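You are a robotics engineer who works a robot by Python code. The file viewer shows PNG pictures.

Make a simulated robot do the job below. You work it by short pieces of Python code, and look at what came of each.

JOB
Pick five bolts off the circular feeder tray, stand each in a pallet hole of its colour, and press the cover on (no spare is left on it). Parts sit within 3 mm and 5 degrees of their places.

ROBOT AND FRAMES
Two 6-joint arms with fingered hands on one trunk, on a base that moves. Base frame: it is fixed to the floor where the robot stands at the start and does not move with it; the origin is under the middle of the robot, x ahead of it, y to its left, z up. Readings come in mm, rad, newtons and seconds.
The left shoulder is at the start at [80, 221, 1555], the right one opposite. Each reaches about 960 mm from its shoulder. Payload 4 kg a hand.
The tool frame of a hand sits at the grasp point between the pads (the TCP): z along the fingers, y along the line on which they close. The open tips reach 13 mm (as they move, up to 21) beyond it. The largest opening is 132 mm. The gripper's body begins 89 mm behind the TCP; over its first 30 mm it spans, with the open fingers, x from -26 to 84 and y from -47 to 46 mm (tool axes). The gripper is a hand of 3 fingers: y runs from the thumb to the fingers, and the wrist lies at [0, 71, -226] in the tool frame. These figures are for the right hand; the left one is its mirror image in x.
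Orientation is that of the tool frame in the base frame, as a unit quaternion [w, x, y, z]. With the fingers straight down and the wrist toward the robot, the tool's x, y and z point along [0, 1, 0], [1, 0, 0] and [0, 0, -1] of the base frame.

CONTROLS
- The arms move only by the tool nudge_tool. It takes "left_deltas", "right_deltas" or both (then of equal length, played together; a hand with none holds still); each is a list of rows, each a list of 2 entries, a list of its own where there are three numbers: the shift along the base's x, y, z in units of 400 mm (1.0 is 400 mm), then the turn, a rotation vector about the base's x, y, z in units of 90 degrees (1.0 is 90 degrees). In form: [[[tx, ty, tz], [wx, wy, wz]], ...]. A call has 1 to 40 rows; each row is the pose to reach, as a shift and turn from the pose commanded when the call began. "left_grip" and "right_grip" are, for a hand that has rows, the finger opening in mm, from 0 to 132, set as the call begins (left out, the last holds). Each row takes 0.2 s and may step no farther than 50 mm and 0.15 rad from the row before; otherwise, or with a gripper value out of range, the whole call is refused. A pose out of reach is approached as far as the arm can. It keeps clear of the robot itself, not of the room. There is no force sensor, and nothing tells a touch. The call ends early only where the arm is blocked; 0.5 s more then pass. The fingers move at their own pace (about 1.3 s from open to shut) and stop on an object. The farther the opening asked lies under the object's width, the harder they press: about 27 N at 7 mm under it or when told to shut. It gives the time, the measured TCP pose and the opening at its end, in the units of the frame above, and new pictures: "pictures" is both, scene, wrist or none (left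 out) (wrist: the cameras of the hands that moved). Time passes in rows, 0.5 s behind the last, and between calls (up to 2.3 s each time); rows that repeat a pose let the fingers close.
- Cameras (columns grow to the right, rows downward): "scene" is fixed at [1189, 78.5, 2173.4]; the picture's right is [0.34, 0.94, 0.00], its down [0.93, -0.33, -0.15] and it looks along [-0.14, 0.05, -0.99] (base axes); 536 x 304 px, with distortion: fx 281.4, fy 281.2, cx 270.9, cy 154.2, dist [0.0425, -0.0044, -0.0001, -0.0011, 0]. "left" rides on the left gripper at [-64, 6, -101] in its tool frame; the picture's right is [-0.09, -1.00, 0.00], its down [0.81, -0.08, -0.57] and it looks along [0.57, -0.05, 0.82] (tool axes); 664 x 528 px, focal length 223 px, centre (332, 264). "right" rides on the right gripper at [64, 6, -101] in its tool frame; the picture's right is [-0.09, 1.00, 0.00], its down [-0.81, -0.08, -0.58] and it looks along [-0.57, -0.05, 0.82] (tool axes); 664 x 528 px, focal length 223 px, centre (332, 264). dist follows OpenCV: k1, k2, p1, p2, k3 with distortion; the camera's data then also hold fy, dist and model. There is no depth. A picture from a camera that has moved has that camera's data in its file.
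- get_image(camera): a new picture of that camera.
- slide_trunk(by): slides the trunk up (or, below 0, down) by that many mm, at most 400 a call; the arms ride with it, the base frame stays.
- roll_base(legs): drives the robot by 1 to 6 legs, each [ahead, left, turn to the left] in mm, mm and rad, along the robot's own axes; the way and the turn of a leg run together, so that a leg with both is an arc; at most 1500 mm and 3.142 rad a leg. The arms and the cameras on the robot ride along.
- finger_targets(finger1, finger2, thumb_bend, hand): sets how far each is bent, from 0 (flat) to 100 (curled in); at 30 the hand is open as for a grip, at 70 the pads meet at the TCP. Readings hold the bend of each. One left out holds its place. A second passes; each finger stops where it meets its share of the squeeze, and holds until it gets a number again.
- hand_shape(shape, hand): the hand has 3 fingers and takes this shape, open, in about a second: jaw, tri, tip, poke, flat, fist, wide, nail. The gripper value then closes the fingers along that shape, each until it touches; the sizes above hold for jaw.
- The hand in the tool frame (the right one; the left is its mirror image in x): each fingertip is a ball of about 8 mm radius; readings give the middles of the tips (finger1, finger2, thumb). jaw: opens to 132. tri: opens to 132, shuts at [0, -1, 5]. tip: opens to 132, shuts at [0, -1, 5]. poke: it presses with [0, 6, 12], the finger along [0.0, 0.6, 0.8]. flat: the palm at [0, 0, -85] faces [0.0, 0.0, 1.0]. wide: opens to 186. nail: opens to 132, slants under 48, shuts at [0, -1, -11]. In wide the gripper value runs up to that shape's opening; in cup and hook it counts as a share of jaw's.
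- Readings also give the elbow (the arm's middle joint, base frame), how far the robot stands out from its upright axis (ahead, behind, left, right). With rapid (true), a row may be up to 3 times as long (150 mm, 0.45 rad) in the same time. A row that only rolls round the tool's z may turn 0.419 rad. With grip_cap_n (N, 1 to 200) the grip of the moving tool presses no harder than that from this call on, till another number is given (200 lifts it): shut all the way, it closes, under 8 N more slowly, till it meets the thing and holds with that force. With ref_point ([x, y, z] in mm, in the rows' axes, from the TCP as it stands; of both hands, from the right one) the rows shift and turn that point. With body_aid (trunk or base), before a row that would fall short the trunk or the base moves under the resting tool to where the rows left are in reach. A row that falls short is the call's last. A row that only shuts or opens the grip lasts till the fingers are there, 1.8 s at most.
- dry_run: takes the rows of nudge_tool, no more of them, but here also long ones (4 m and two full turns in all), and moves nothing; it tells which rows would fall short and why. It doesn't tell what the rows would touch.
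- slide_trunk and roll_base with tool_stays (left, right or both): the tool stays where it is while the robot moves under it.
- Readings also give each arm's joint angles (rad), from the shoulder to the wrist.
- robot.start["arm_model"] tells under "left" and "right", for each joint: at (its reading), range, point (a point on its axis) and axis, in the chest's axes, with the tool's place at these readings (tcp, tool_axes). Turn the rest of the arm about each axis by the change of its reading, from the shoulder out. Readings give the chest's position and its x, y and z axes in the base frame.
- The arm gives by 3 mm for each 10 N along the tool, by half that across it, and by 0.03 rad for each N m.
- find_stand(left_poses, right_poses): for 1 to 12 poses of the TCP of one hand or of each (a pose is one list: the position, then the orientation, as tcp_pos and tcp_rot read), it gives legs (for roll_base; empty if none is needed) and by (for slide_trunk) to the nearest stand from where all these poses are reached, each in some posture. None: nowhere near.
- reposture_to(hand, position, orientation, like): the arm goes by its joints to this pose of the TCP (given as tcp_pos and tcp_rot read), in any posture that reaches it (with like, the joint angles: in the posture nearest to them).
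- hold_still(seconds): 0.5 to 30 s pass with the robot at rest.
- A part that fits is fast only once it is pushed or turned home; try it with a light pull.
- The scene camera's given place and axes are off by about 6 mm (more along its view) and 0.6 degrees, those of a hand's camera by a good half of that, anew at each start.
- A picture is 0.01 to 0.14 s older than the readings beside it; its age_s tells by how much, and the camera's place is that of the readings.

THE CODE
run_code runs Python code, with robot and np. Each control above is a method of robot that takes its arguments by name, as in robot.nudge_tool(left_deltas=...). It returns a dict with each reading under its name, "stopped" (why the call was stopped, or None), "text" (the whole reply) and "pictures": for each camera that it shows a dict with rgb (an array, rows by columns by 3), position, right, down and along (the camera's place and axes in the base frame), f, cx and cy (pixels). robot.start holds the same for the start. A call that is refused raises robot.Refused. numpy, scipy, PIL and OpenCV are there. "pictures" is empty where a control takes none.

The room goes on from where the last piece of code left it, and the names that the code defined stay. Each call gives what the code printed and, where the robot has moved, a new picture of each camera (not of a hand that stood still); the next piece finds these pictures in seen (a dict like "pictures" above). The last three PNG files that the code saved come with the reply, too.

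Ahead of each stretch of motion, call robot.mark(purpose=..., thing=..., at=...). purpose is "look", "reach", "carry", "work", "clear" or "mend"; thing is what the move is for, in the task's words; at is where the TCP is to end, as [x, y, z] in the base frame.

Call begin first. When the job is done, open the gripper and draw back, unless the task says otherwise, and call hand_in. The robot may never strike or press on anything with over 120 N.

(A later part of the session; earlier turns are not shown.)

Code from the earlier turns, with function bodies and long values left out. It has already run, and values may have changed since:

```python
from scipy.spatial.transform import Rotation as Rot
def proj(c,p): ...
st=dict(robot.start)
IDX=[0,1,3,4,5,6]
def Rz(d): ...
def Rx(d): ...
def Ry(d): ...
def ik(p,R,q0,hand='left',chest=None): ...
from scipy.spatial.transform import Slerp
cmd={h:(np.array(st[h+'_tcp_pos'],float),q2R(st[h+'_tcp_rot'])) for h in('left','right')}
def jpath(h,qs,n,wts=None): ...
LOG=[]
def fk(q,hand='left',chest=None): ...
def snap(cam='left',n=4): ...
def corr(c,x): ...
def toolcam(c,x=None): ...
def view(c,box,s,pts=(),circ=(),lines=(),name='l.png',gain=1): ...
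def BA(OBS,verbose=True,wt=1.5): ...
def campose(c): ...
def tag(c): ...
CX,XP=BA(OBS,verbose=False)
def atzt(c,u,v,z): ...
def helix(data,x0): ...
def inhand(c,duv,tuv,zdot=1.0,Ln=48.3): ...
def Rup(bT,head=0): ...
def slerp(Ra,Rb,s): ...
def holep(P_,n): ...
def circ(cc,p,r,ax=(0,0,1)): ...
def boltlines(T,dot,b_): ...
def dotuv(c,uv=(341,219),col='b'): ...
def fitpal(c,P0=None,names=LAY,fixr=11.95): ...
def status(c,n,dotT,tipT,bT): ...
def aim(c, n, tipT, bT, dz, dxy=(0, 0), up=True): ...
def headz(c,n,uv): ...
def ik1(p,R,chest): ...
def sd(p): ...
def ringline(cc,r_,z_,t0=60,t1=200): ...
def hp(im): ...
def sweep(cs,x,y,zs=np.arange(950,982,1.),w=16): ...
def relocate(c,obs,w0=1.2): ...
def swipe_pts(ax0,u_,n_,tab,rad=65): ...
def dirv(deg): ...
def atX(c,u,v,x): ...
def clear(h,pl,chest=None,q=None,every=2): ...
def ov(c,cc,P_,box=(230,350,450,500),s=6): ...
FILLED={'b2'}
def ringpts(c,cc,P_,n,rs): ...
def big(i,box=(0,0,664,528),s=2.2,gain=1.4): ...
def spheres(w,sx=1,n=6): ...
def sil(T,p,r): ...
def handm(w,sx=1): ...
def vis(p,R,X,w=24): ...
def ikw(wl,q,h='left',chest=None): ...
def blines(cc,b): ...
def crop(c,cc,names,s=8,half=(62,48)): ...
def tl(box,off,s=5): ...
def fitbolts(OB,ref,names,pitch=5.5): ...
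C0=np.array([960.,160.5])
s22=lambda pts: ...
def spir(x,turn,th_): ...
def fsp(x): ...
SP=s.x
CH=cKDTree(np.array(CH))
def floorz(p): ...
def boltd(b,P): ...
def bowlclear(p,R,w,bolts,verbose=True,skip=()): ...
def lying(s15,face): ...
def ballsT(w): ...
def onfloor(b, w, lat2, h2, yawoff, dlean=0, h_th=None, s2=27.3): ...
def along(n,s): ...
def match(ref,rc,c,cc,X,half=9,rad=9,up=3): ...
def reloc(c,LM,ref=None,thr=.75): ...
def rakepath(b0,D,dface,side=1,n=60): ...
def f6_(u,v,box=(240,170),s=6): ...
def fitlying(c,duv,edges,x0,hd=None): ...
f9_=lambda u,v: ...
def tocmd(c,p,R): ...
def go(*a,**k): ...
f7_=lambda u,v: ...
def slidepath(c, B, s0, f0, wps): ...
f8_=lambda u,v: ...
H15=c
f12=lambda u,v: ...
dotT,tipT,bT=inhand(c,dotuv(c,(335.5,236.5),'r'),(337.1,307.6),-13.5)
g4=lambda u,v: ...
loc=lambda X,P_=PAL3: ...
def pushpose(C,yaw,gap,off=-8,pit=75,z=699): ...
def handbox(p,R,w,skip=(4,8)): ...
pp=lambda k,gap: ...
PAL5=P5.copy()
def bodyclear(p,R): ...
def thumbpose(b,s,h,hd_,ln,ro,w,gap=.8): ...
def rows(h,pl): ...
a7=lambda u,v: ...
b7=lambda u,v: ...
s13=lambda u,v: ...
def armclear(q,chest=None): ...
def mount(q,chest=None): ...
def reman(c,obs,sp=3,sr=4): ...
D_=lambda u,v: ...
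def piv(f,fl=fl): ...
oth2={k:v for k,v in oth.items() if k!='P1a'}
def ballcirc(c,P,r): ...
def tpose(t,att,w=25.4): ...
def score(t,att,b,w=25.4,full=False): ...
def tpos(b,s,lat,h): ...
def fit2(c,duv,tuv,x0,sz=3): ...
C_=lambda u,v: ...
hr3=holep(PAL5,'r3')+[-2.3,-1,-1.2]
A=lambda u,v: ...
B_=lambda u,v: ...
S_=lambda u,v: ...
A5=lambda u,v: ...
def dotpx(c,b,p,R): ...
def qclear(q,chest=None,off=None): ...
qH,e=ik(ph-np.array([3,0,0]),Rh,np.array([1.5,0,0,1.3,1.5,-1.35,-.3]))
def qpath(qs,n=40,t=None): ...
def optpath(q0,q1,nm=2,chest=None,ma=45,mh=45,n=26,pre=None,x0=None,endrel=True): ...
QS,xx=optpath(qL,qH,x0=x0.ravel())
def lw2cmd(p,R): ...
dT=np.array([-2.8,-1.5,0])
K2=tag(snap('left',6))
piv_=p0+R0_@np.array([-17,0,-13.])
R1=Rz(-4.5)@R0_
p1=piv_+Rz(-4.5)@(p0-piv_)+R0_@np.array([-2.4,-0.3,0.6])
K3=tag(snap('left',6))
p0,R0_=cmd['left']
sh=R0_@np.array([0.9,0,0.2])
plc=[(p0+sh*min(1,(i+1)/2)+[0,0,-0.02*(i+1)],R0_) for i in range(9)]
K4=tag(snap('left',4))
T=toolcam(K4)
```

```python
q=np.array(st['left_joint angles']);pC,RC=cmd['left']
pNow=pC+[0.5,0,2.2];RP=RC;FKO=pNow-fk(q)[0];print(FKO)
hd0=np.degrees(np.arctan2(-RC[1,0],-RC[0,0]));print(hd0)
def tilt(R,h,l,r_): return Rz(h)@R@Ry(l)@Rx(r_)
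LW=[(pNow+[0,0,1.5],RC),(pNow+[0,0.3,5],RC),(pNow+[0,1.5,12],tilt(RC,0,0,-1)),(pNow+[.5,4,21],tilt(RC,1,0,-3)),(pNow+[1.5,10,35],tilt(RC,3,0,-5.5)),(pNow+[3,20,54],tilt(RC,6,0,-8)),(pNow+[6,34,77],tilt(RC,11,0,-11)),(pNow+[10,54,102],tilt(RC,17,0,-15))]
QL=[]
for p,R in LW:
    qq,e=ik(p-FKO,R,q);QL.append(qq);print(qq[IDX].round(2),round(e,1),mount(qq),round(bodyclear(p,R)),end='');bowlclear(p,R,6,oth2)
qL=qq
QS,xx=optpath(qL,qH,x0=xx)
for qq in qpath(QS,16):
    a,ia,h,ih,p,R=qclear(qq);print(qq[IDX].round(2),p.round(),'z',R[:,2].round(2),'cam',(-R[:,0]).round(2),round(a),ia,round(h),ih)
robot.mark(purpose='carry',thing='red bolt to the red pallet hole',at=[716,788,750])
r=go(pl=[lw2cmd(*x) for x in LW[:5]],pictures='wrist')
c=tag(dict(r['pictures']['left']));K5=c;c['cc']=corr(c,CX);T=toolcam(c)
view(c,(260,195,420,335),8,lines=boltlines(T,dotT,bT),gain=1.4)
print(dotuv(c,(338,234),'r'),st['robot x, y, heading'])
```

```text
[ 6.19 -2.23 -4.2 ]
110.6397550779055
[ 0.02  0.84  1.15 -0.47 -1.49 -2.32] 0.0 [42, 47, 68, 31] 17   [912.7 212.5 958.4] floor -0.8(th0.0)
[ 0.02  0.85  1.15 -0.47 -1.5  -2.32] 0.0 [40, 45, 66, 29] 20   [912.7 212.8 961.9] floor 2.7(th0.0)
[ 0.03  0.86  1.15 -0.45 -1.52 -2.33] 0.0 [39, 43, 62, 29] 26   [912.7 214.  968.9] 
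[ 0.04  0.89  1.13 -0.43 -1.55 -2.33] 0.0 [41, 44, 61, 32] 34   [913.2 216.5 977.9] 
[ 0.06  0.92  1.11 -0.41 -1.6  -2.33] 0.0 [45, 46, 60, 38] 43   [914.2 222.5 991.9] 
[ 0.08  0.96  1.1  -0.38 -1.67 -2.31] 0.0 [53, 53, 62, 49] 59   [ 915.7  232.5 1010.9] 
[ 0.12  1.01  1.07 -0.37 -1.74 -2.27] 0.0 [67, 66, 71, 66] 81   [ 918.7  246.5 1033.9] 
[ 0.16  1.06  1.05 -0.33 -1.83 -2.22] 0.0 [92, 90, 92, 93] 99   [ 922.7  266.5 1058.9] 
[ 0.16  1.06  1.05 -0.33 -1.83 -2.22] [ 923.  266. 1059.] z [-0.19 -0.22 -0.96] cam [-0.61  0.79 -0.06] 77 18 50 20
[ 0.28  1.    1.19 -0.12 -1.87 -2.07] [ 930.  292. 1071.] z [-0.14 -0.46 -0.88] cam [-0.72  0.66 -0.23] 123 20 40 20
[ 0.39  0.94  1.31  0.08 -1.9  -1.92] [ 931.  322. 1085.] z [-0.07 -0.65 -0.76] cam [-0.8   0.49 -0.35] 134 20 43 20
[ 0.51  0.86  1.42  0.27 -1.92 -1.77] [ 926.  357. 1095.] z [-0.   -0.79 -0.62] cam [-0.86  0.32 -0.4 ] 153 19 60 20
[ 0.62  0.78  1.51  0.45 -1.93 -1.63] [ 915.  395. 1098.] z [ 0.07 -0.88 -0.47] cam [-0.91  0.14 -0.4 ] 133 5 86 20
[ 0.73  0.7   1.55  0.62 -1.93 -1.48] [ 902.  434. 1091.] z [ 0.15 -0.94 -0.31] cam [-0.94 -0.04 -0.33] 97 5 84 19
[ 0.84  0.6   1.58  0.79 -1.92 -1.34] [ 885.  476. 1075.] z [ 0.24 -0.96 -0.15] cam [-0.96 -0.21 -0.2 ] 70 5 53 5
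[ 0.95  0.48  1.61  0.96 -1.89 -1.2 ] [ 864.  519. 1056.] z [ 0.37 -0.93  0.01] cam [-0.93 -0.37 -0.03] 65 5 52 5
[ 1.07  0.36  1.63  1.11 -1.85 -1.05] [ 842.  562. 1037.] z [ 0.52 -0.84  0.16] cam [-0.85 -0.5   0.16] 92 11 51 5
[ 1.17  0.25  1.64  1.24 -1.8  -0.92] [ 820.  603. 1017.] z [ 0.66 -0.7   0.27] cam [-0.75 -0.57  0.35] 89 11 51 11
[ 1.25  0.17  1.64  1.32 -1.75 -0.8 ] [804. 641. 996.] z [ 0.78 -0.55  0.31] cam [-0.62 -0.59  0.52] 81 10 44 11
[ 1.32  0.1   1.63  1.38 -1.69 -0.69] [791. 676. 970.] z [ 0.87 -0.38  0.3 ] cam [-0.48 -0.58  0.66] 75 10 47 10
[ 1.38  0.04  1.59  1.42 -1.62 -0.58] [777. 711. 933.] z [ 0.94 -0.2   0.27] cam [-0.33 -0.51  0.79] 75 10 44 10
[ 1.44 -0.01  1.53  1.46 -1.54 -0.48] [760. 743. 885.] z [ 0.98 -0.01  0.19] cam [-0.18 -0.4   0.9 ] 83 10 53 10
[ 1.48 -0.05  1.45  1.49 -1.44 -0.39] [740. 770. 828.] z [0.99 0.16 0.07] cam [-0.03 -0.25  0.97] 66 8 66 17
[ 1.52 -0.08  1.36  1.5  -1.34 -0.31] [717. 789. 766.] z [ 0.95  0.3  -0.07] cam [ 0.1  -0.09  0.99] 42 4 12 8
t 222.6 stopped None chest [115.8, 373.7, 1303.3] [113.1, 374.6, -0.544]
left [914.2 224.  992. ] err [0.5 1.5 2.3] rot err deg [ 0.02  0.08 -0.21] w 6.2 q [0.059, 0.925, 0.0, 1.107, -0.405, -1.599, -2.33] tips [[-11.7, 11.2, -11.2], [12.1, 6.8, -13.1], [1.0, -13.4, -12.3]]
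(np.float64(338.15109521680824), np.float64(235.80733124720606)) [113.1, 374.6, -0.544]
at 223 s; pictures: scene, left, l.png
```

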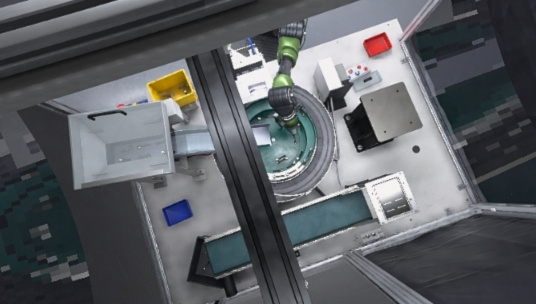

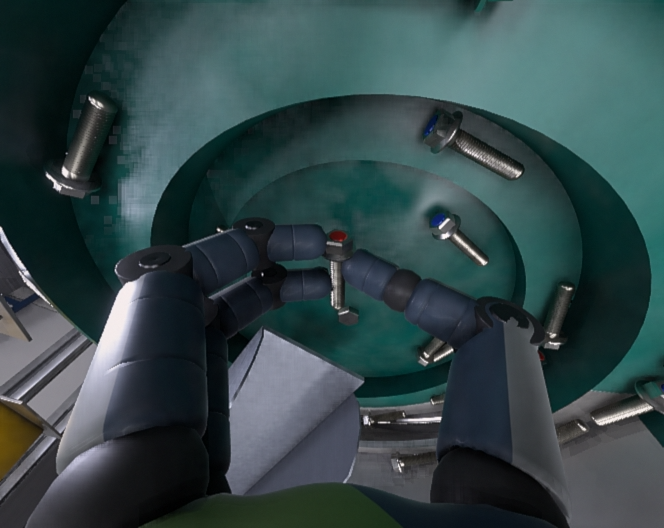

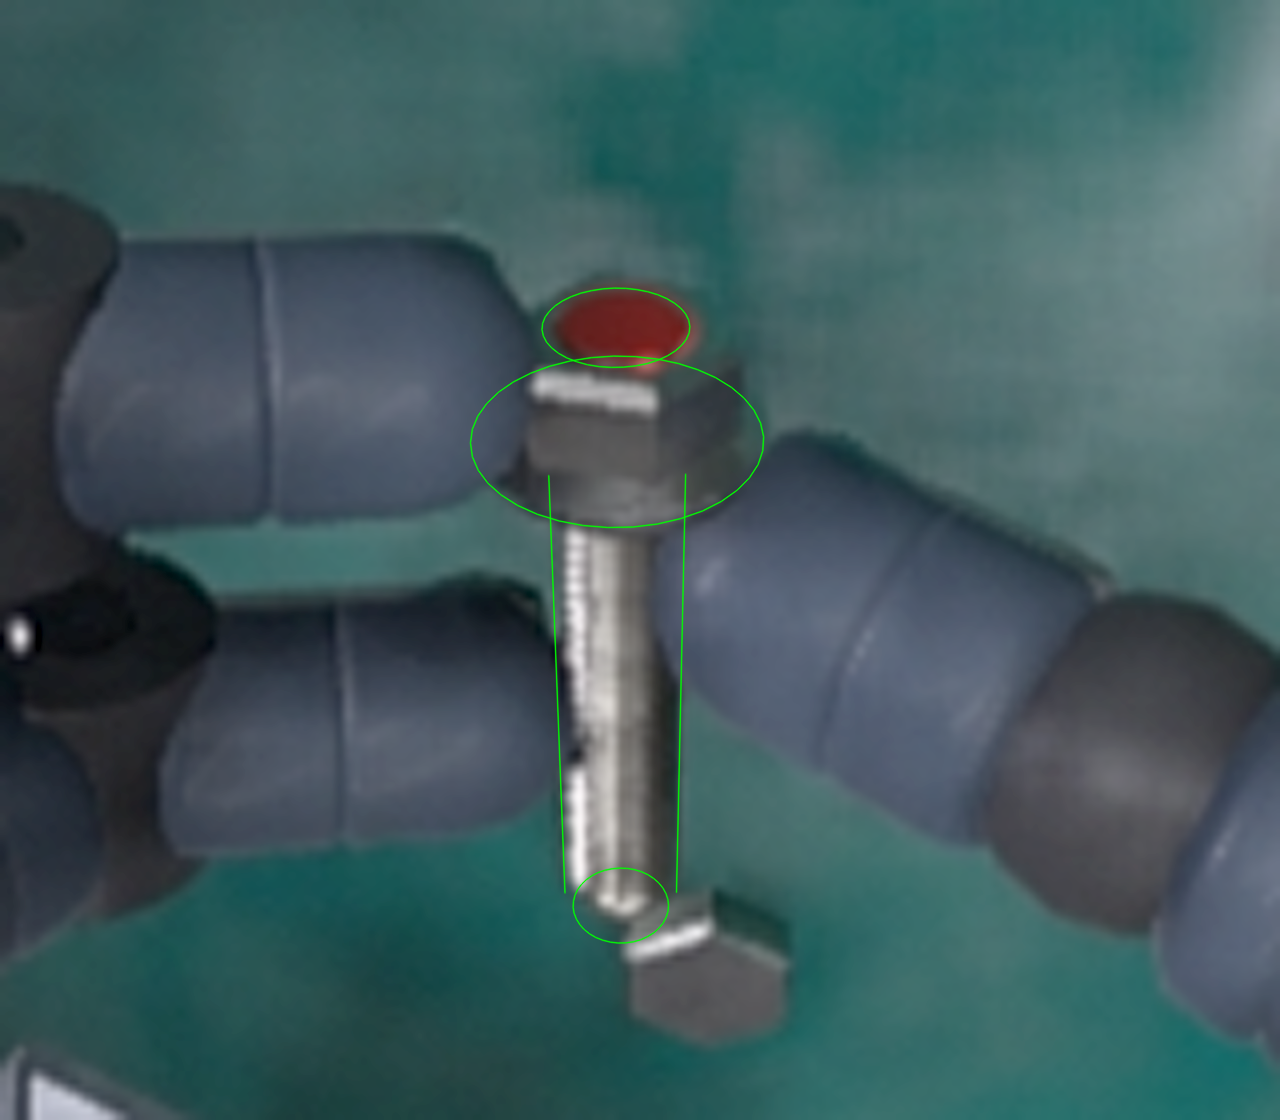

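```python
dotT,tipT,bT=inhand(K5,(338.1,235.8),(337.5,303.0),-13.2);print(dotT,tipT,bT)
Rh=Rup(bT,17);ph=hr3+[0,0,21]-Rh@tipT
offH=np.array([3.,0,0])
qH,e=ik(ph-offH,Rh,qH);QS[-1]=qH
QQ=[QL[4],QL[5],QL[6]]+QS
pl_,Q_=jpath('left',QQ,27,wts=[.05,.06,.07,.333,.333,.334])
n=len(pl_);pl=[]
for i,(p,R) in enumerate(pl_):
    s=min(1,(i+1)/(n-3));o=(1-s)*(FKO+pC-pNow)+s*(offH-np.array([0,2,1.5]));pl.append((p+o,R))
cl=[qclear(x) for x in Q_];print([ (round(c_[0]),round(c_[2])) for c_ in cl]);print(min(min(mount(x)) for x in Q_))
print(pl[0][0]-cmd['left'][0],pl[-1][0])
d=robot.dry_run(left_deltas=rows('left',pl));print(d['text'][:200]);assert 'every row' in d['text']
r=go(pl=pl,pictures='wrist')
K6=tag(dict(r['pictures']['left']))
view(K6,(220,170,460,400),5)
```

```text
[-16.06  -1.04 -13.2 ] [31.46 -6.25 -6.31] [ 0.98 -0.11  0.14]
left step load 1.1062875111616657
[(34, 45), (66, 55), (106, 37), (116, 28), (121, 28), (132, 38), (145, 54), (139, 74), (116, 84), (94, 84), (76, 64), (65, 45), (64, 50), (75, 61), (92, 54), (88, 60), (90, 51), (82, 44), (78, 46), (74, 44), (74, 42), (77, 44), (83, 53), (79, 64), (65, 54), (54, 25), (49, 10)]
51
[ 2.   12.06 22.47] [711.42 790.22 766.02]
every row is in reach
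left fingertips at the last pose, as now bent (base frame): [[699.0, 800.0, 782.0], [696.0, 797.0, 758.0], [703.0, 777.0, 768.0]]
Traceback (most recent call last):
  File "code209", line 13, in <module>
    r=go(pl=pl,pictures='wrist')
  File "code122", line 3, in go
    r=_go(*a,**k)
  File "code9", line 18, in go
    r=robot.nudge_tool(**a,**kw);upd(r)
Refused: row 2 steps farther than a row can; nothing moved
at 223 s; pictures: scene
```

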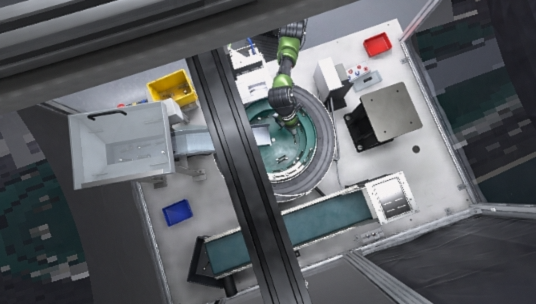

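```python
pl_,Q_=jpath('left',QQ,31,wts=[.05,.06,.07,.333,.333,.334])
n=len(pl_);pl=[]
for i,(p,R) in enumerate(pl_):
    s=min(1,(i+1)/(n-3));o=(1-s)*(FKO+pC-pNow)+s*(offH-np.array([0,2,1.5]));pl.append((p+o,R))
r=go(pl=pl,pictures='wrist')
K6=tag(dict(r['pictures']['left']))
view(K6,(220,170,460,400),5)
```

```text
left step load 0.9572925601634616
t 229.8 stopped None chest [113.7, 375.8, 1303.0] [113.1, 374.6, -0.544]
left [709.4 793.6 769.2] err [-2.   3.4  3.2] rot err deg [0.28 0.07 0.3 ] w 3.9 q [1.524, -0.099, 0.0, 1.431, 1.438, -1.342, -0.199] tips [[-12.1, 10.7, -10.4], [11.3, 6.1, -12.2], [-0.2, -12.3, -10.9]]
at 230 s; pictures: scene, left, l.png
```

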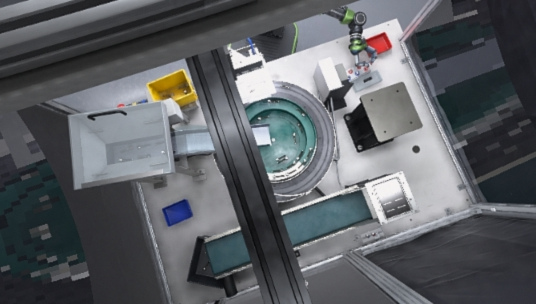

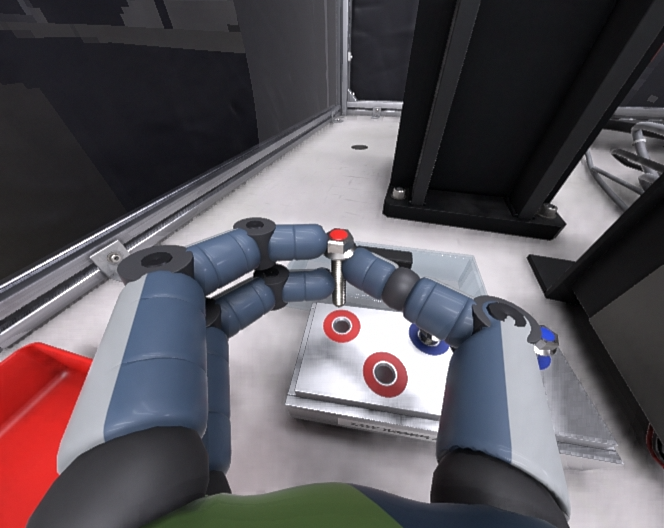

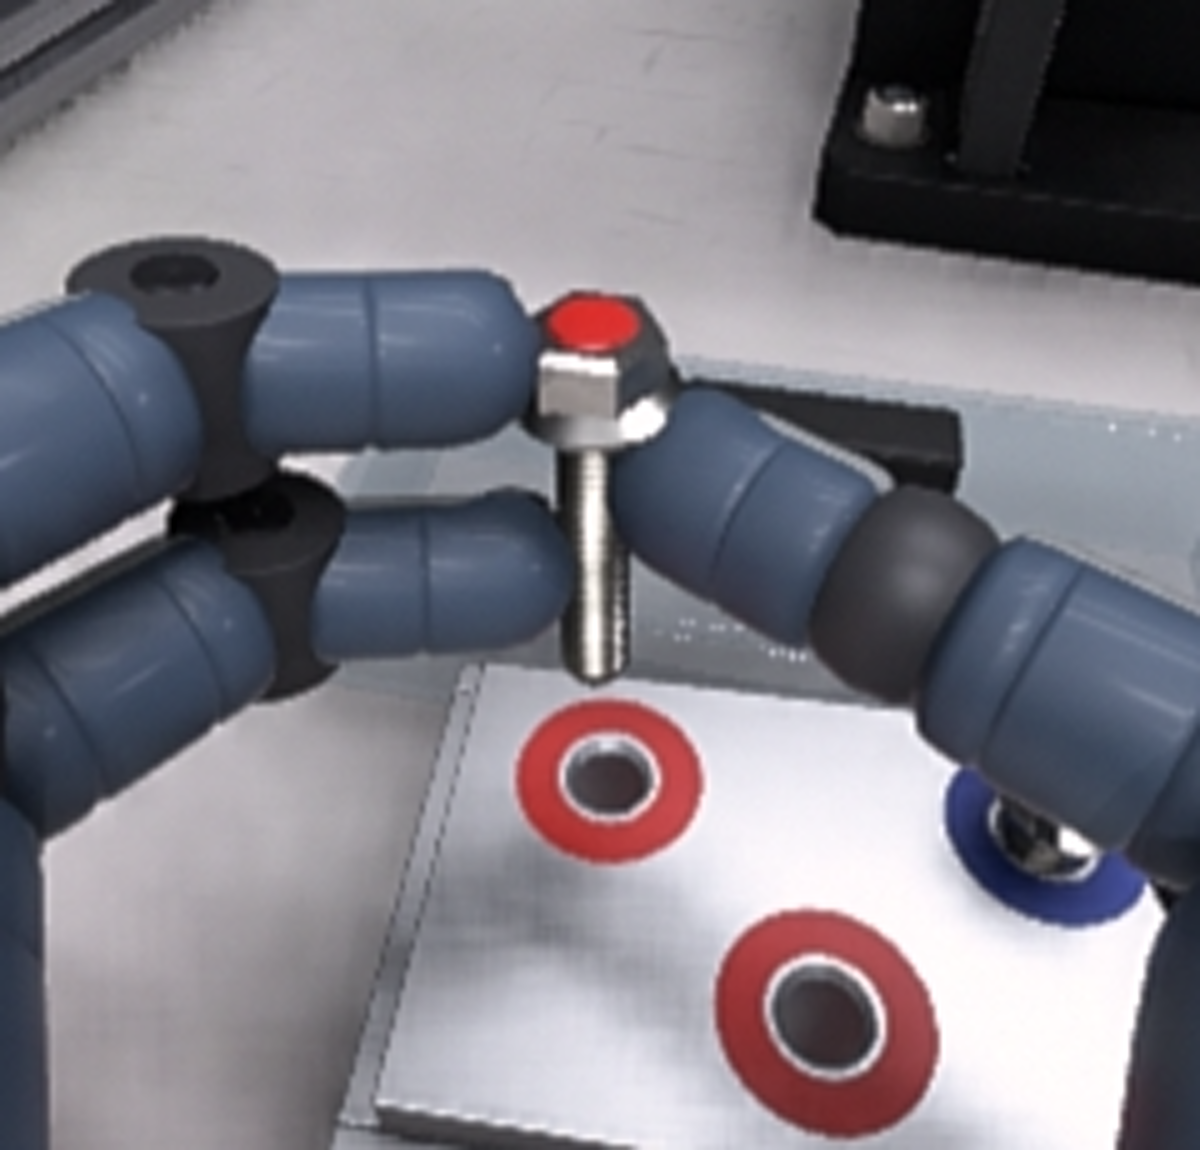

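```python
K6=tag(snap('left',4))
P0=np.array(PAL5)+[-2.3,-1,0,0,0]
for dx in ((0,0),):
    PAL6=fitpal(K6,P0,names=['r3','r2','b2'])
duv=dotuv(K6,(338.5,234),'r');print(duv)
dotT,tipT,bT=inhand(K6,duv,(338.7,301.3),-12.5);print(dotT,tipT,bT)
status(K6,'r3',dotT,tipT,bT)
T=toolcam(K6);cc=K6['cc']
view(K6,(290,215,420,400),7,lines=boltlines(T,dotT,bT)+[proj(cc,circ(holep(PAL6,n),np.array([0,0,1.]),rr)) for n in('r3','r2') for rr in (11.95,5)] if False else boltlines(T,dotT,bT)+[proj(cc,holep(PAL6,n)+rr*np.c_[np.cos(np.linspace(0,6.29,40)),np.sin(np.linspace(0,6.29,40)),np.zeros(40)]) for n in('r3','r2') for rr in (11.95,5)])
```

```text
pallet [694.45 728.36 716.25   8.83  11.95   0.31  -3.25] n {'r3': 70, 'r2': 72, 'b2': 38} rms 0.08
(np.float64(338.190064437976), np.float64(234.2400008776117))
[-16.46  -1.05 -12.5 ] [30.95 -6.92 -5.36] [ 0.98 -0.12  0.15]
tip-hole [ 1.57  2.38 21.72] axis [ 0.01 -0.01 -1.  ] tilt deg 0.9
at 230 s; pictures: l.png
```

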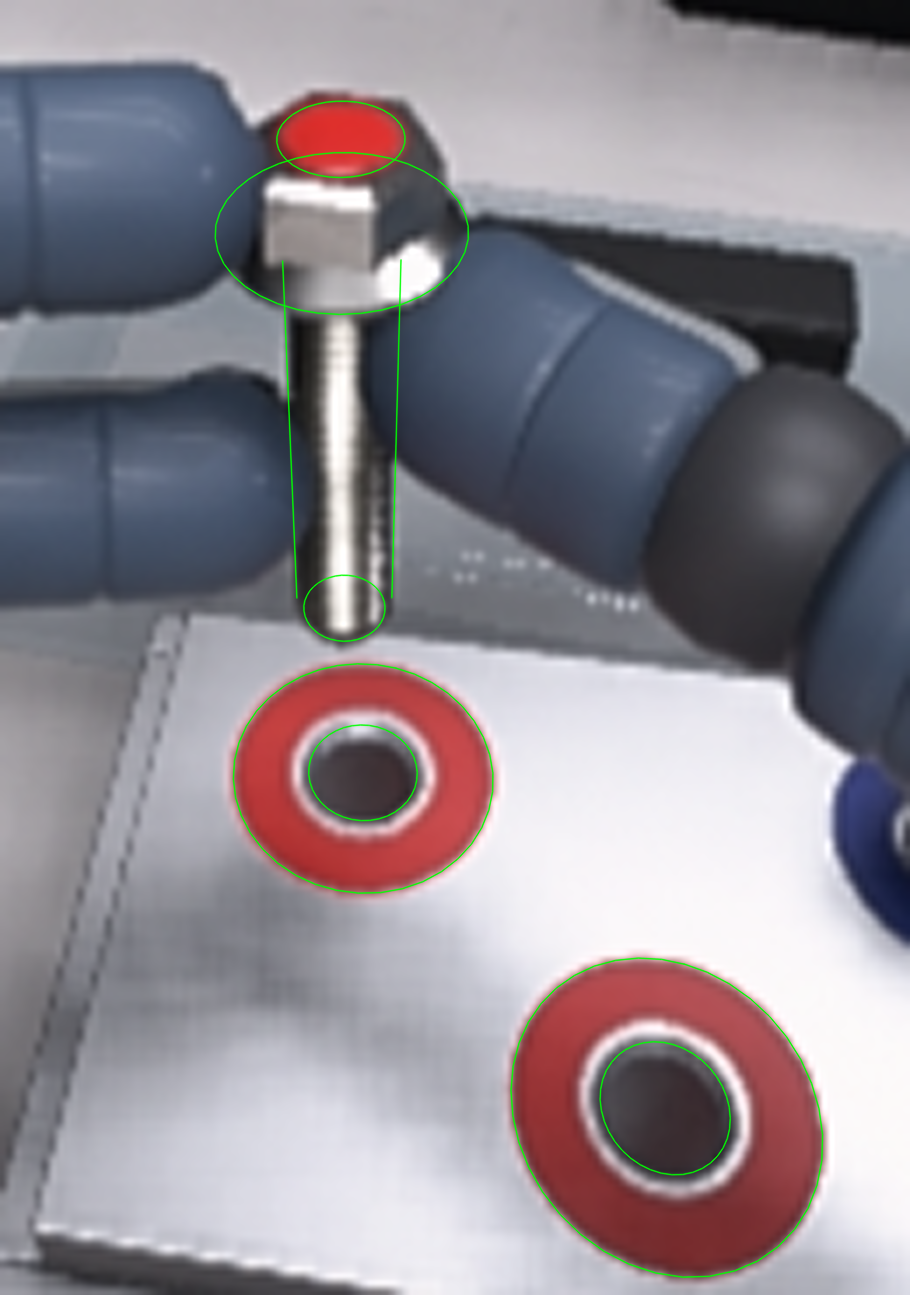

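```python
dotT,tipT,bT=inhand(K6,duv,(338.7,301.7),-12.5)
pa,Ra=aim(K6,'r3',tipT,bT,3)
p0,R0_=cmd['left']
pl=[(p0+(pa-p0)*np.array([a,a,b]),slerp(R0_,Ra,a) if False else Slerp([0,1],Rot.from_matrix(np.array([R0_,Ra])))(a).as_matrix()) for a,b in((.5,.3),(.9,.7),(1,1))]
r=go(pl=pl,pictures='wrist')
K7=tag(dict(r['pictures']['left']));K7=tag(snap('left',3))
PAL7=fitpal(K7,PAL6,names=['r3','r2','b2']);duv=dotuv(K7,(338.5,234),'r');print(duv)
status(K7,'r3',dotT,tipT,bT)
T=toolcam(K7);cc=K7['cc']
ring=lambda cc,P_,n,rr:proj(cc,holep(P_,n)+rr*np.c_[np.cos(np.linspace(0,6.29,40)),np.sin(np.linspace(0,6.29,40)),np.zeros(40)])
view(K7,(300,215,380,335),10,lines=boltlines(T,dotT,bT)+[ring(cc,PAL7,'r3',rr) for rr in (11.95,5)])
view(K7,(310,280,370,335),16,name='a.png')
```

```text
t 231.0 stopped None chest [113.7, 375.8, 1303.0] [113.1, 374.7, -0.544]
left [710.  789.5 748.9] err [-0.4  1.8  1.6] rot err deg [-0.05 -0.01  0.21] w 3.9 q [1.515, -0.089, 0.0, 1.37, 1.443, -1.325, -0.25] tips [[-12.1, 10.7, -10.4], [11.3, 6.1, -12.2], [-0.2, -12.3, -10.9]]
pallet [695.06 730.03 716.58   8.76  11.96   1.27  -1.77] n {'r3': 51, 'r2': 71, 'b2': 0} rms 0.06
(np.float64(338.22670793047), np.float64(234.22356675657227))
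tip-hole [ 1.65 -1.44  2.99] axis [-0. -0. -1.] tilt deg 0.3
at 231 s; pictures: scene, left, l.png, a.png
```

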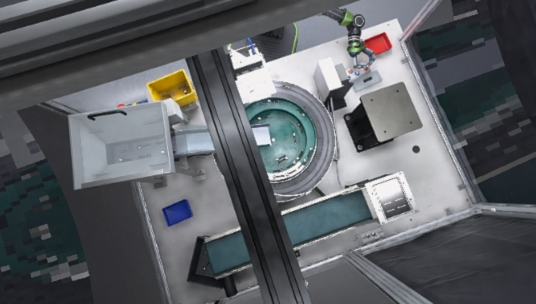

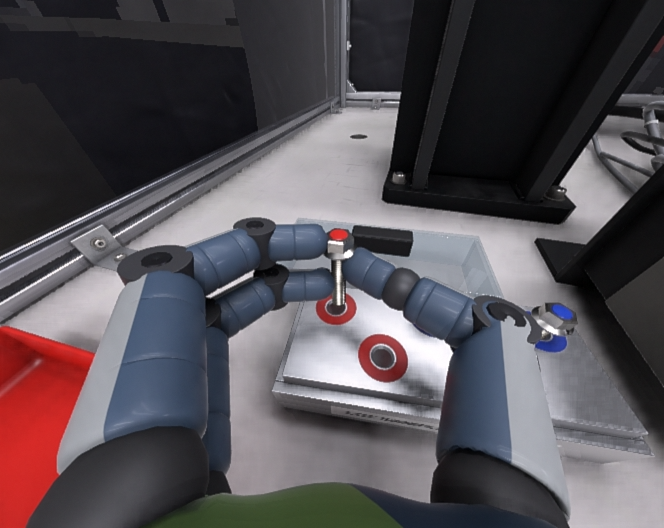

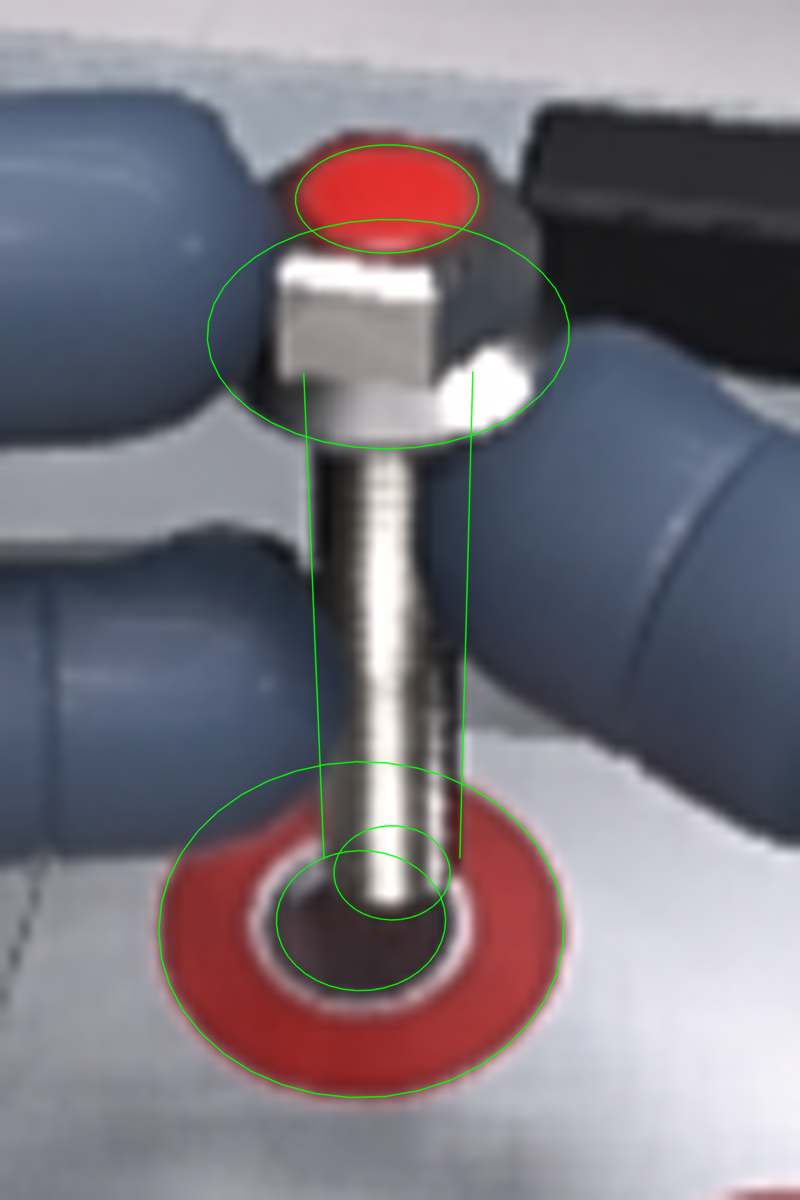

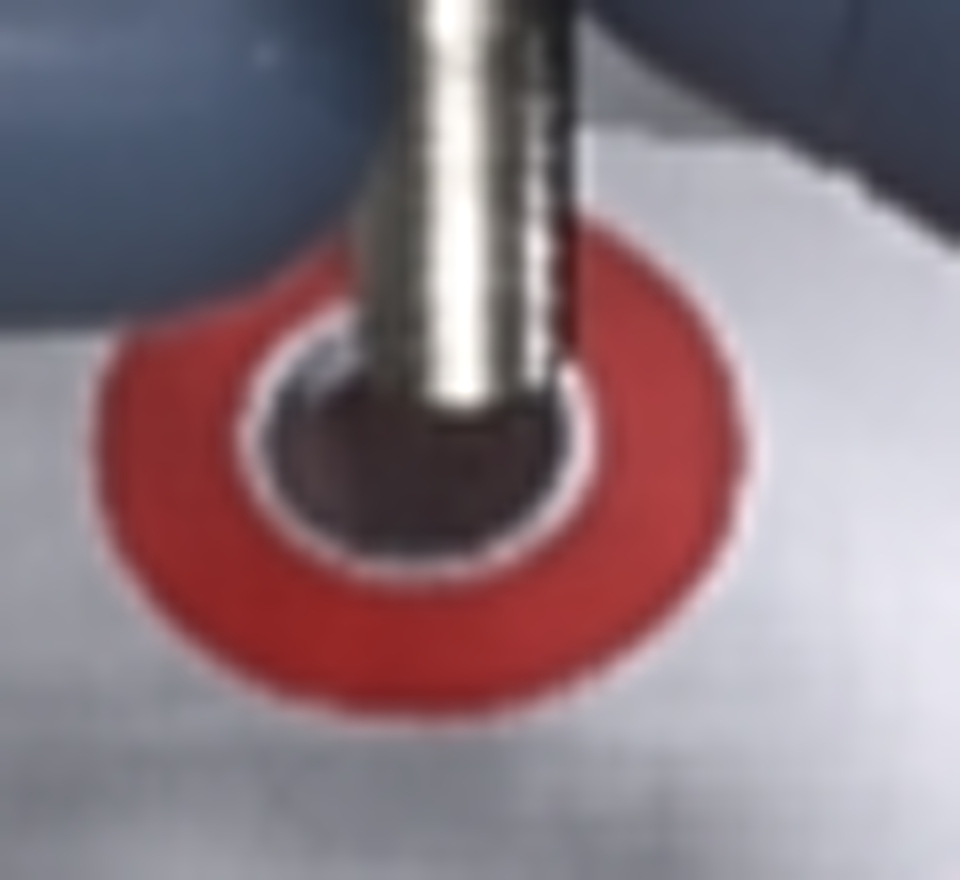

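```python
pa,Ra=aim(K7,'r3',tipT,bT,2,up=False)
pl=[(pa+[0,0,.5],Ra),(pa,Ra),(pa-[0,0,3],Ra),(pa-[0,0,7],Ra),(pa-[0,0,11],Ra)]
r=go(pl=pl,pictures='wrist')
K8=tag(snap('left',3))
PAL8=fitpal(K8,PAL7,names=['r3','r2','b2']);duv=dotuv(K8,(338.5,234),'r');print(duv)
status(K8,'r3',dotT,tipT,bT)
T=toolcam(K8);cc=K8['cc']
view(K8,(300,215,380,335),10,lines=boltlines(T,dotT,bT)+[ring(cc,PAL8,'r3',rr) for rr in (11.95,5)])
view(K8,(300,215,380,335),10,name='a.png')
```

```text
t 232.4 stopped None chest [113.7, 375.9, 1303.0] [113.1, 374.7, -0.544]
left [708.7 793.2 737.4] err [-0.   4.1  2.1] rot err deg [-0.05 -0.01  0.21] w 4.4 q [1.522, -0.072, 0.0, 1.312, 1.45, -1.326, -0.291] tips [[-12.1, 10.7, -10.4], [11.3, 6.1, -12.2], [0.2, -11.8, -12.3]]
pallet [695.85 728.23 716.86   8.86  11.98   1.4   -1.05] n {'r3': 30, 'r2': 65, 'b2': 0} rms 0.06
(np.float64(337.7428244660241), np.float64(234.39788013967046))
tip-hole [ 0.64  0.79 -9.16] axis [-0. -0. -1.] tilt deg 0.3
at 232 s; pictures: scene, left, l.png, a.png
```

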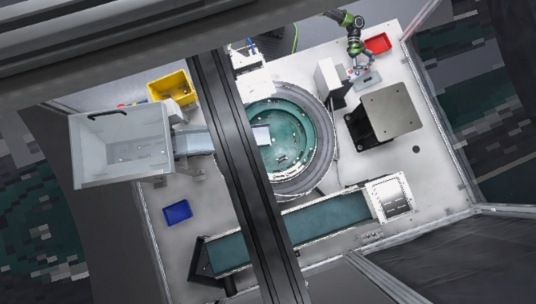

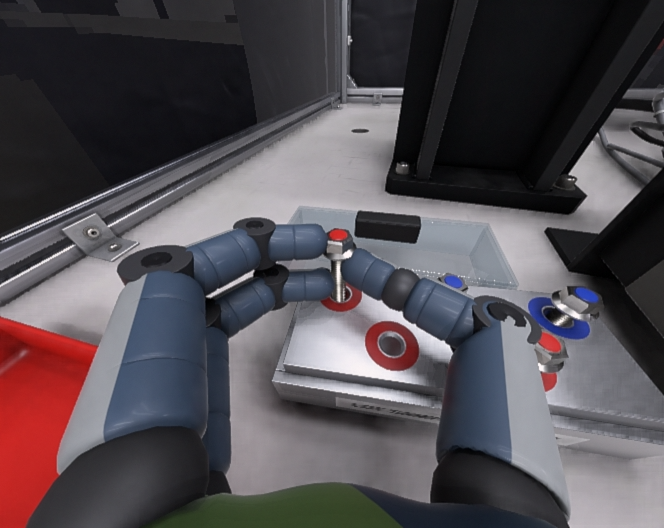

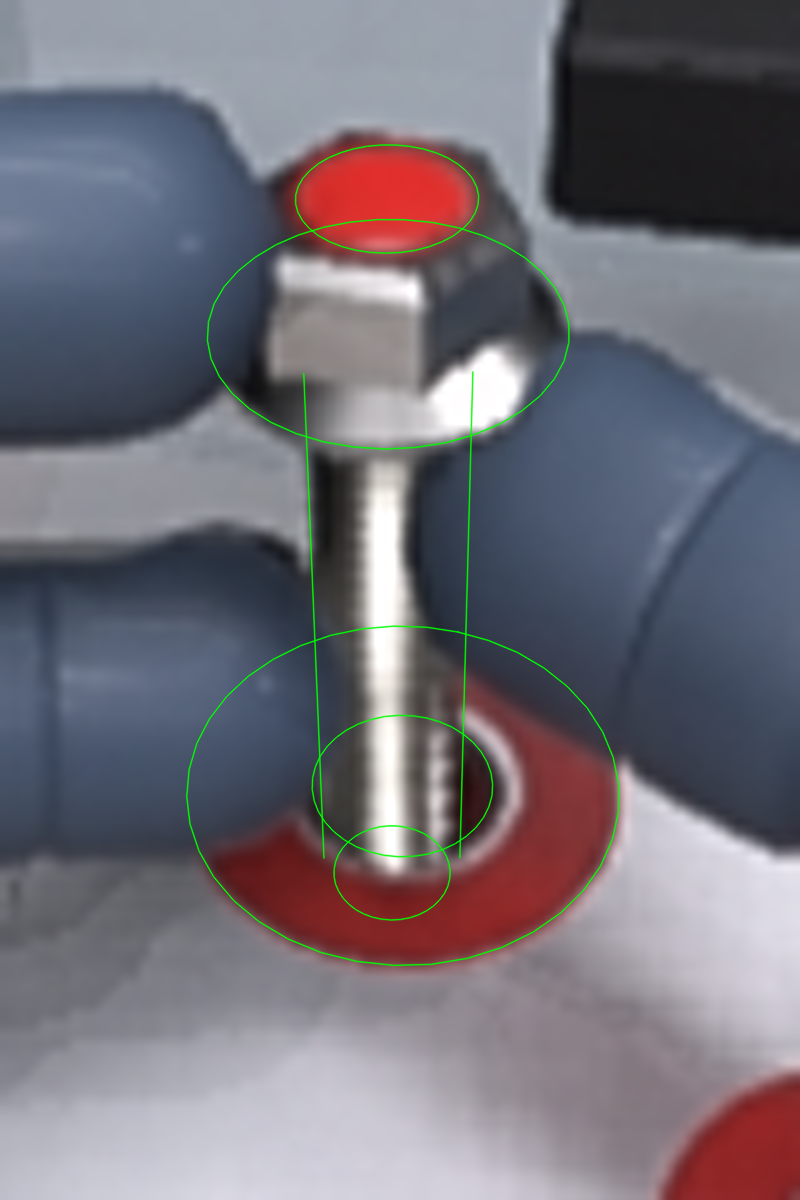

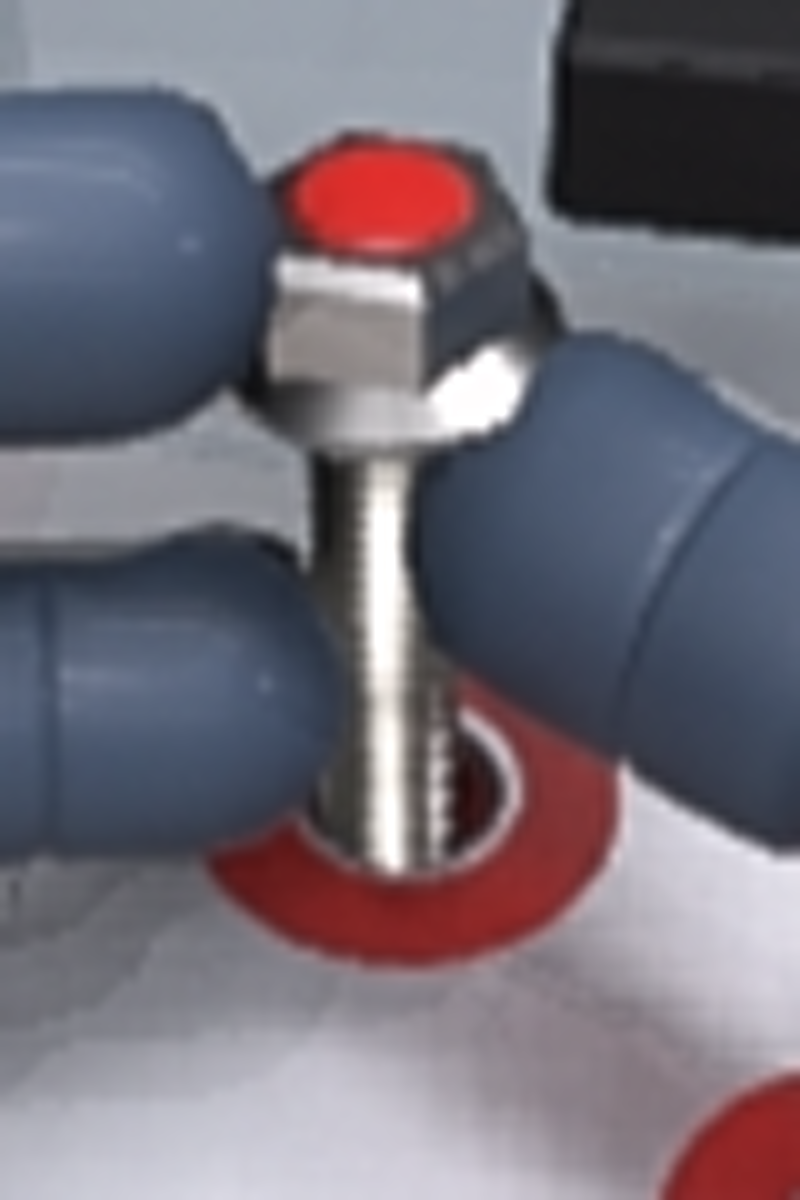

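```python
def headclear(p,R,w,P_,names):
    P,Rr,nm=spheres(w);P=P@R.T+p;out={}
    for n in names:
        h=holep(P_,n);b=np.array([h+[0,0,18],h+[0,0,-30.3]]);d=boltd(b,P)-Rr;out[n]=(round(float(d.min()),1),nm[d.argmin()])
    out['plate']=round(float((P[:,2]-Rr).min()-P_[2]),1);return out
Rw=K8['Rw'];pw=K8['pw'];zt=Rw[:,2].copy();zt[2]=0;zt/=np.linalg.norm(zt)
for w in (5,15,22,25): print(w,headclear(pw,Rw,w,PAL8,['b2','r1','r3']))
RET=[(0,0),(0,0.05),(0,.1),(0,.15),(1,2),(4,7),(9,15),(15,25),(20,36),(23,44)]
q=np.array(st['left_joint angles'])
for a,b in RET[3:]:
    p=pw-a*zt+[0,0,b];qq,e=ik(p-offH,Rw,q);print(a,b,headclear(p,Rw,24,PAL8,['b2','r1','r3']),qq[IDX].round(2),[round(float(x)) for x in qclear(qq,off=offH)[:4] if not isinstance(x,str)])
```

```text
5 {'b2': (6.4, 'th1.5'), 'r1': (5.4, 'th2.0'), 'r3': (-4.7, 'th0.0'), 'plate': 4.2}
15 {'b2': (5.2, 'th1.3'), 'r1': (2.8, 'th2.0'), 'r3': (-2.1, 'th0.0'), 'plate': 4.8}
22 {'b2': (4.4, 'th1.2'), 'r1': (1.2, 'th2.0'), 'r3': (0.9, 'th0.0'), 'plate': 5.2}
25 {'b2': (3.8, 'th1.2'), 'r1': (0.5, 'th2.0'), 'r3': (2.3, 'th0.0'), 'plate': 5.4}
0 0.15 {'b2': (4.0, 'th1.2'), 'r1': (0.8, 'th2.0'), 'r3': (1.8, 'th0.0'), 'plate': 5.5} [ 1.51 -0.07  1.31  1.45 -1.32 -0.3 ] [25, 4, 0, 8]
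1 2 {'b2': (5.2, 'th1.2'), 'r1': (1.8, 'th2.0'), 'r3': (2.5, 'th0.0'), 'plate': 7.4} [ 1.51 -0.07  1.32  1.45 -1.32 -0.29] [27, 4, 0, 8]
4 7 {'b2': (9.3, 'th1.2'), 'r1': (5.5, 'th2.0'), 'r3': (5.8, 'th0.0'), 'plate': 12.4} [ 1.52 -0.09  1.35  1.44 -1.33 -0.27] [32, 4, 0, 8]
9 15 {'b2': (17.0, 'th1.0'), 'r1': (13.1, 'th2.0'), 'r3': (13.2, 'th0.0'), 'plate': 20.4} [ 1.53 -0.11  1.39  1.44 -1.34 -0.25] [40, 4, 0, 8]
15 25 {'b2': (27.3, 'th1.0'), 'r1': (23.6, 'th2.0'), 'r3': (22.3, 'f20.0'), 'plate': 30.4} [ 1.54 -0.13  1.44  1.43 -1.36 -0.22] [50, 4, 10, 8]
20 36 {'b2': (38.3, 'th0.8'), 'r1': (34.8, 'th1.8'), 'r3': (32.3, 'f20.0'), 'plate': 41.4} [ 1.55 -0.15  1.5   1.42 -1.37 -0.19] [61, 4, 21, 8]
23 44 {'b2': (46.2, 'th0.7'), 'r1': (42.8, 'th1.8'), 'r3': (39.9, 'f20.0'), 'plate': 49.4} [ 1.56 -0.16  1.53  1.41 -1.38 -0.16] [69, 4, 29, 8]
at 232 s; pictures: none, as the robot has not moved
```

```python
robot.mark(purpose='clear',thing='red bolt in its pallet hole',at=[687,786,782])
p0,R0_=cmd['left']
RET=[(0,.3),(0.5,1.2),(2,2.2),(4.5,3.2),(8,6),(13,13),(18,24),(22,36),(24,44)]
r=go(pl=[(p0-a*zt+[0,0,b],R0_) for a,b in RET],pictures=None,left_grip=24)
K9=tag(snap('left',6));FILLED.add('r3')
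PAL9=fitpal(K9,PAL8,names=['r3','r2','b2'])
view(K9,(220,170,620,460),3.3)
```

```text
t 235.5 stopped None chest [113.5, 375.6, 1303.0] [113.1, 374.7, -0.544]
left [684.3 785.2 781.6] err [-1.6  3.4  2.3] rot err deg [-0.14  0.14  0.31] w 23.2 q [1.573, -0.166, 0.0, 1.541, 1.408, -1.395, -0.161] tips [[-11.9, 20.2, -11.0], [12.1, 19.9, -11.1], [0.2, -21.2, -12.2]]
pallet [697.02 728.63 717.54   8.87  11.95   0.11  -1.58] n {'r3': 47, 'r2': 72, 'b2': 30} rms 0.08
at 236 s; pictures: scene, left, l.png
```

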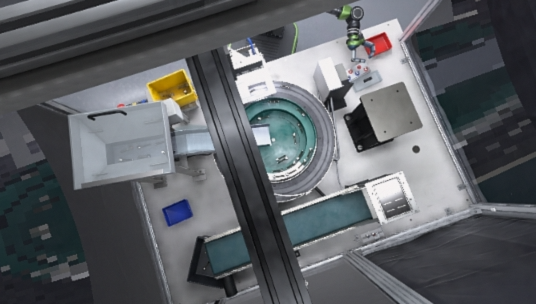

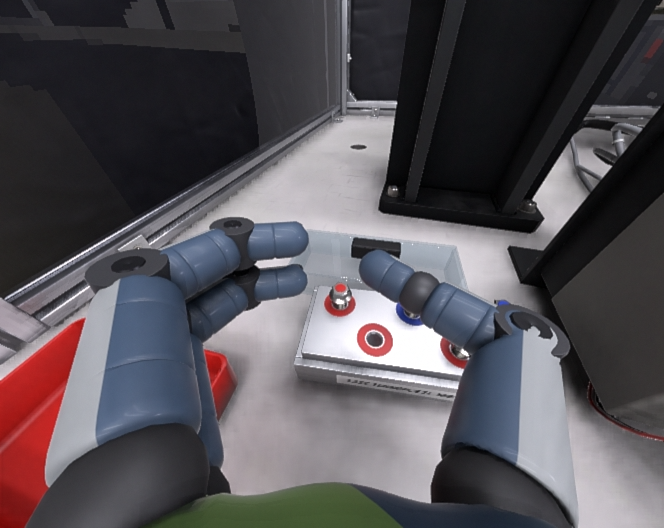

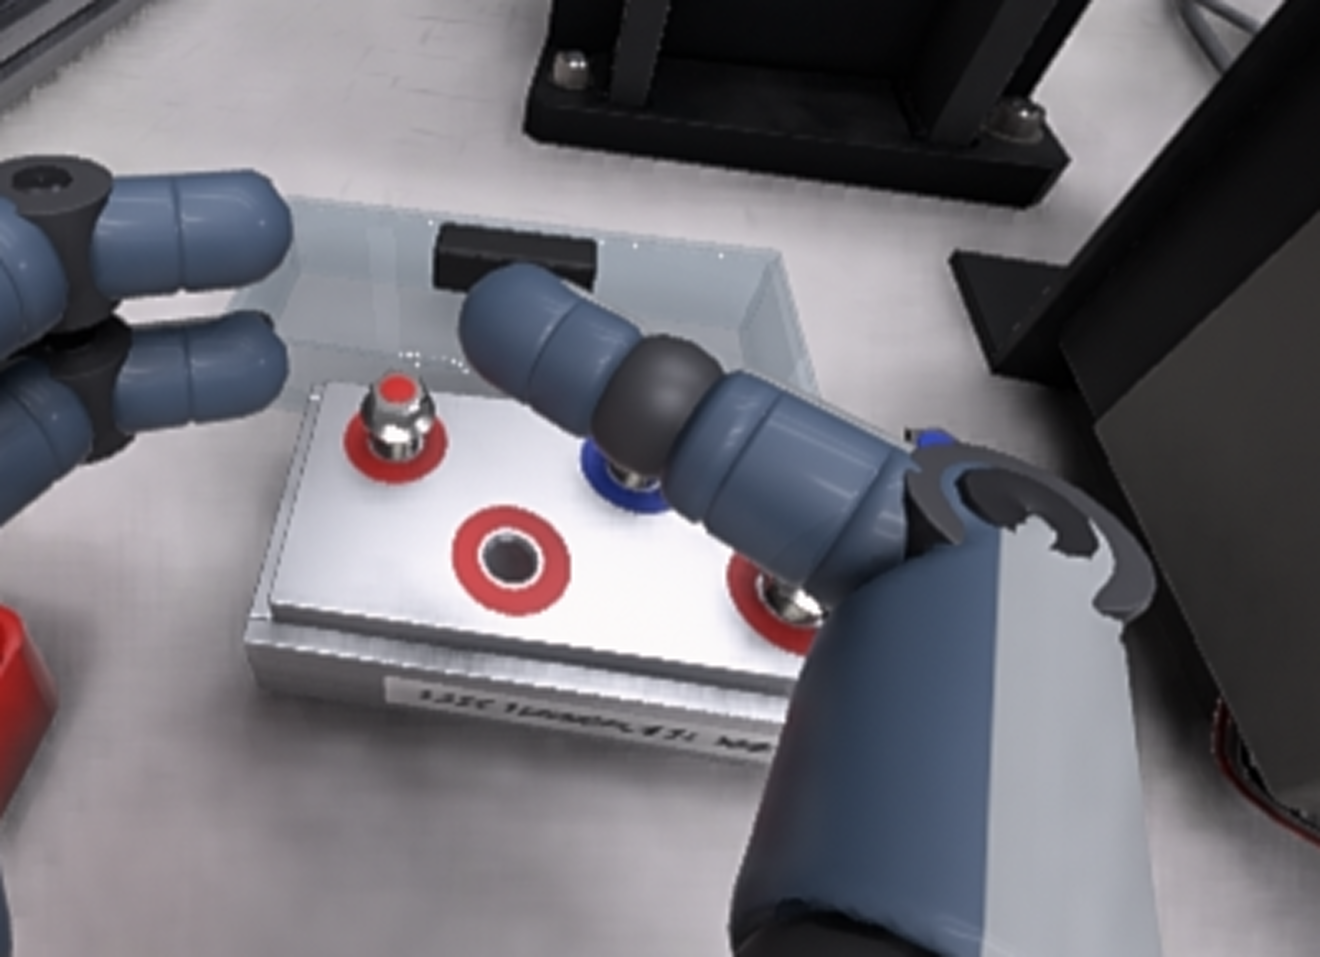

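```python
print(headz(K9,'r3',(340,287)))
print(st['stands out'],st['trunk travel left (down, up)'],st['right_tcp_pos'],st['right_elbow'],st['robot x, y, heading'])
for i,r in enumerate(LOG):
    if i==0 or abs(np.array(r['robot x, y, heading'])-np.array(LOG[i-1]['robot x, y, heading'])).max()>1: print(i,r['time_s'],r['robot x, y, heading'],r['stands out'],r['stopped'])
print(robot.start['text'][:1500])
for t in (-40,-20,0,20,40,60,80):
    print(t,[ (float(np.linalg.norm(spir(SP,k,np.array([t]))[0,:2]-C0).round(1)),float(spir(SP,k,np.array([t]))[0,2].round(1))) for k in (0,1)])
print(CH.data.min(0),CH.data.max(0))
```

```text
[ 0.1 -0.5 18.1]
[390.0, 290.0, 672.0, 658.0] [-554.0, 286.0] [97.9, -293.7, 706.3] [67.5, 125.5, 924.6] [113.1, 374.7, -0.544]
0 6.1 [-0.3, 2.3, -0.004] [832.0, 290.0, 579.0, 305.0] None
1 9.3 [-285.9, -46.3, 0.003] [832.0, 290.0, 578.0, 306.0] None
3 17.0 [112.9, 256.3, -0.545] [731.0, 290.0, 578.0, 658.0] None
76 192.3 [113.2, 374.7, -0.544] [826.0, 290.0, 370.0, 659.0] None
time_s: 0.0
left_tcp_pos: [529.4, 684.7, 1136.5]
left_tcp_rot: [0.0, 0.707, 0.707, -0.002]
left_grip_width: 131.6
left_shape: jaw
left_bend: [30.0, 30.0, 30.0]
left_fingertips: [[-12.5, 73.2, 5.2], [11.9, 74.2, 5.0], [-0.5, -74.2, 3.5]]
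left_joint angles: [0.73, 1.112, 0.0, 0.403, -0.494, -2.021, -0.831]
left_elbow: [344.3, 455.7, 1422.0]
right_tcp_pos: [683.0, -41.8, 1137.3]
right_tcp_rot: [-0.001, 0.707, 0.707, -0.002]
right_grip_width: 131.9
right_shape: jaw
right_bend: [30.0, 30.0, 30.0]
right_fingertips: [[11.8, 74.0, 4.8], [-11.4, 73.6, 5.0], [0.3, -75.5, 3.5]]
right_joint angles: [-0.258, 1.3, 0.0, 0.01, 0.18, -1.986, 0.272]
right_elbow: [440.6, -124.5, 1491.5]
trunk travel left (down, up): [-808.0, 32.0]
robot x, y, heading: [-0.3, 2.3, -0.004]
stands out: [816.0, 290.0, 741.0, 305.0]
chest position: [5.9, 3.0, 1555.5]
chest axes: [[1.0, 0.0, -0.0039], [0.0, 1.0, -0.0019], [0.0039, 0.0019, 1.0]]
-40 [(125.0, 980.8), (152.3, 1020.5)]
-20 [(123.2, 978.5), (150.5, 1018.2)]
0 [(121.4, 976.2), (148.8, 1015.9)]
20 [(119.7, 973.9), (147.0, 1013.6)]
40 [(118.0, 971.6), (145.3, 1011.2)]
60 [(116.4, 969.3), (143.8, 1008.9)]
80 [(114.9, 967.0), (142.3, 1006.6)]
[ 882.34   28.94 1006.4 ] [ 986.5   158.91 1078.6 ]
at 236 s; pictures: none, as the robot has not moved
```

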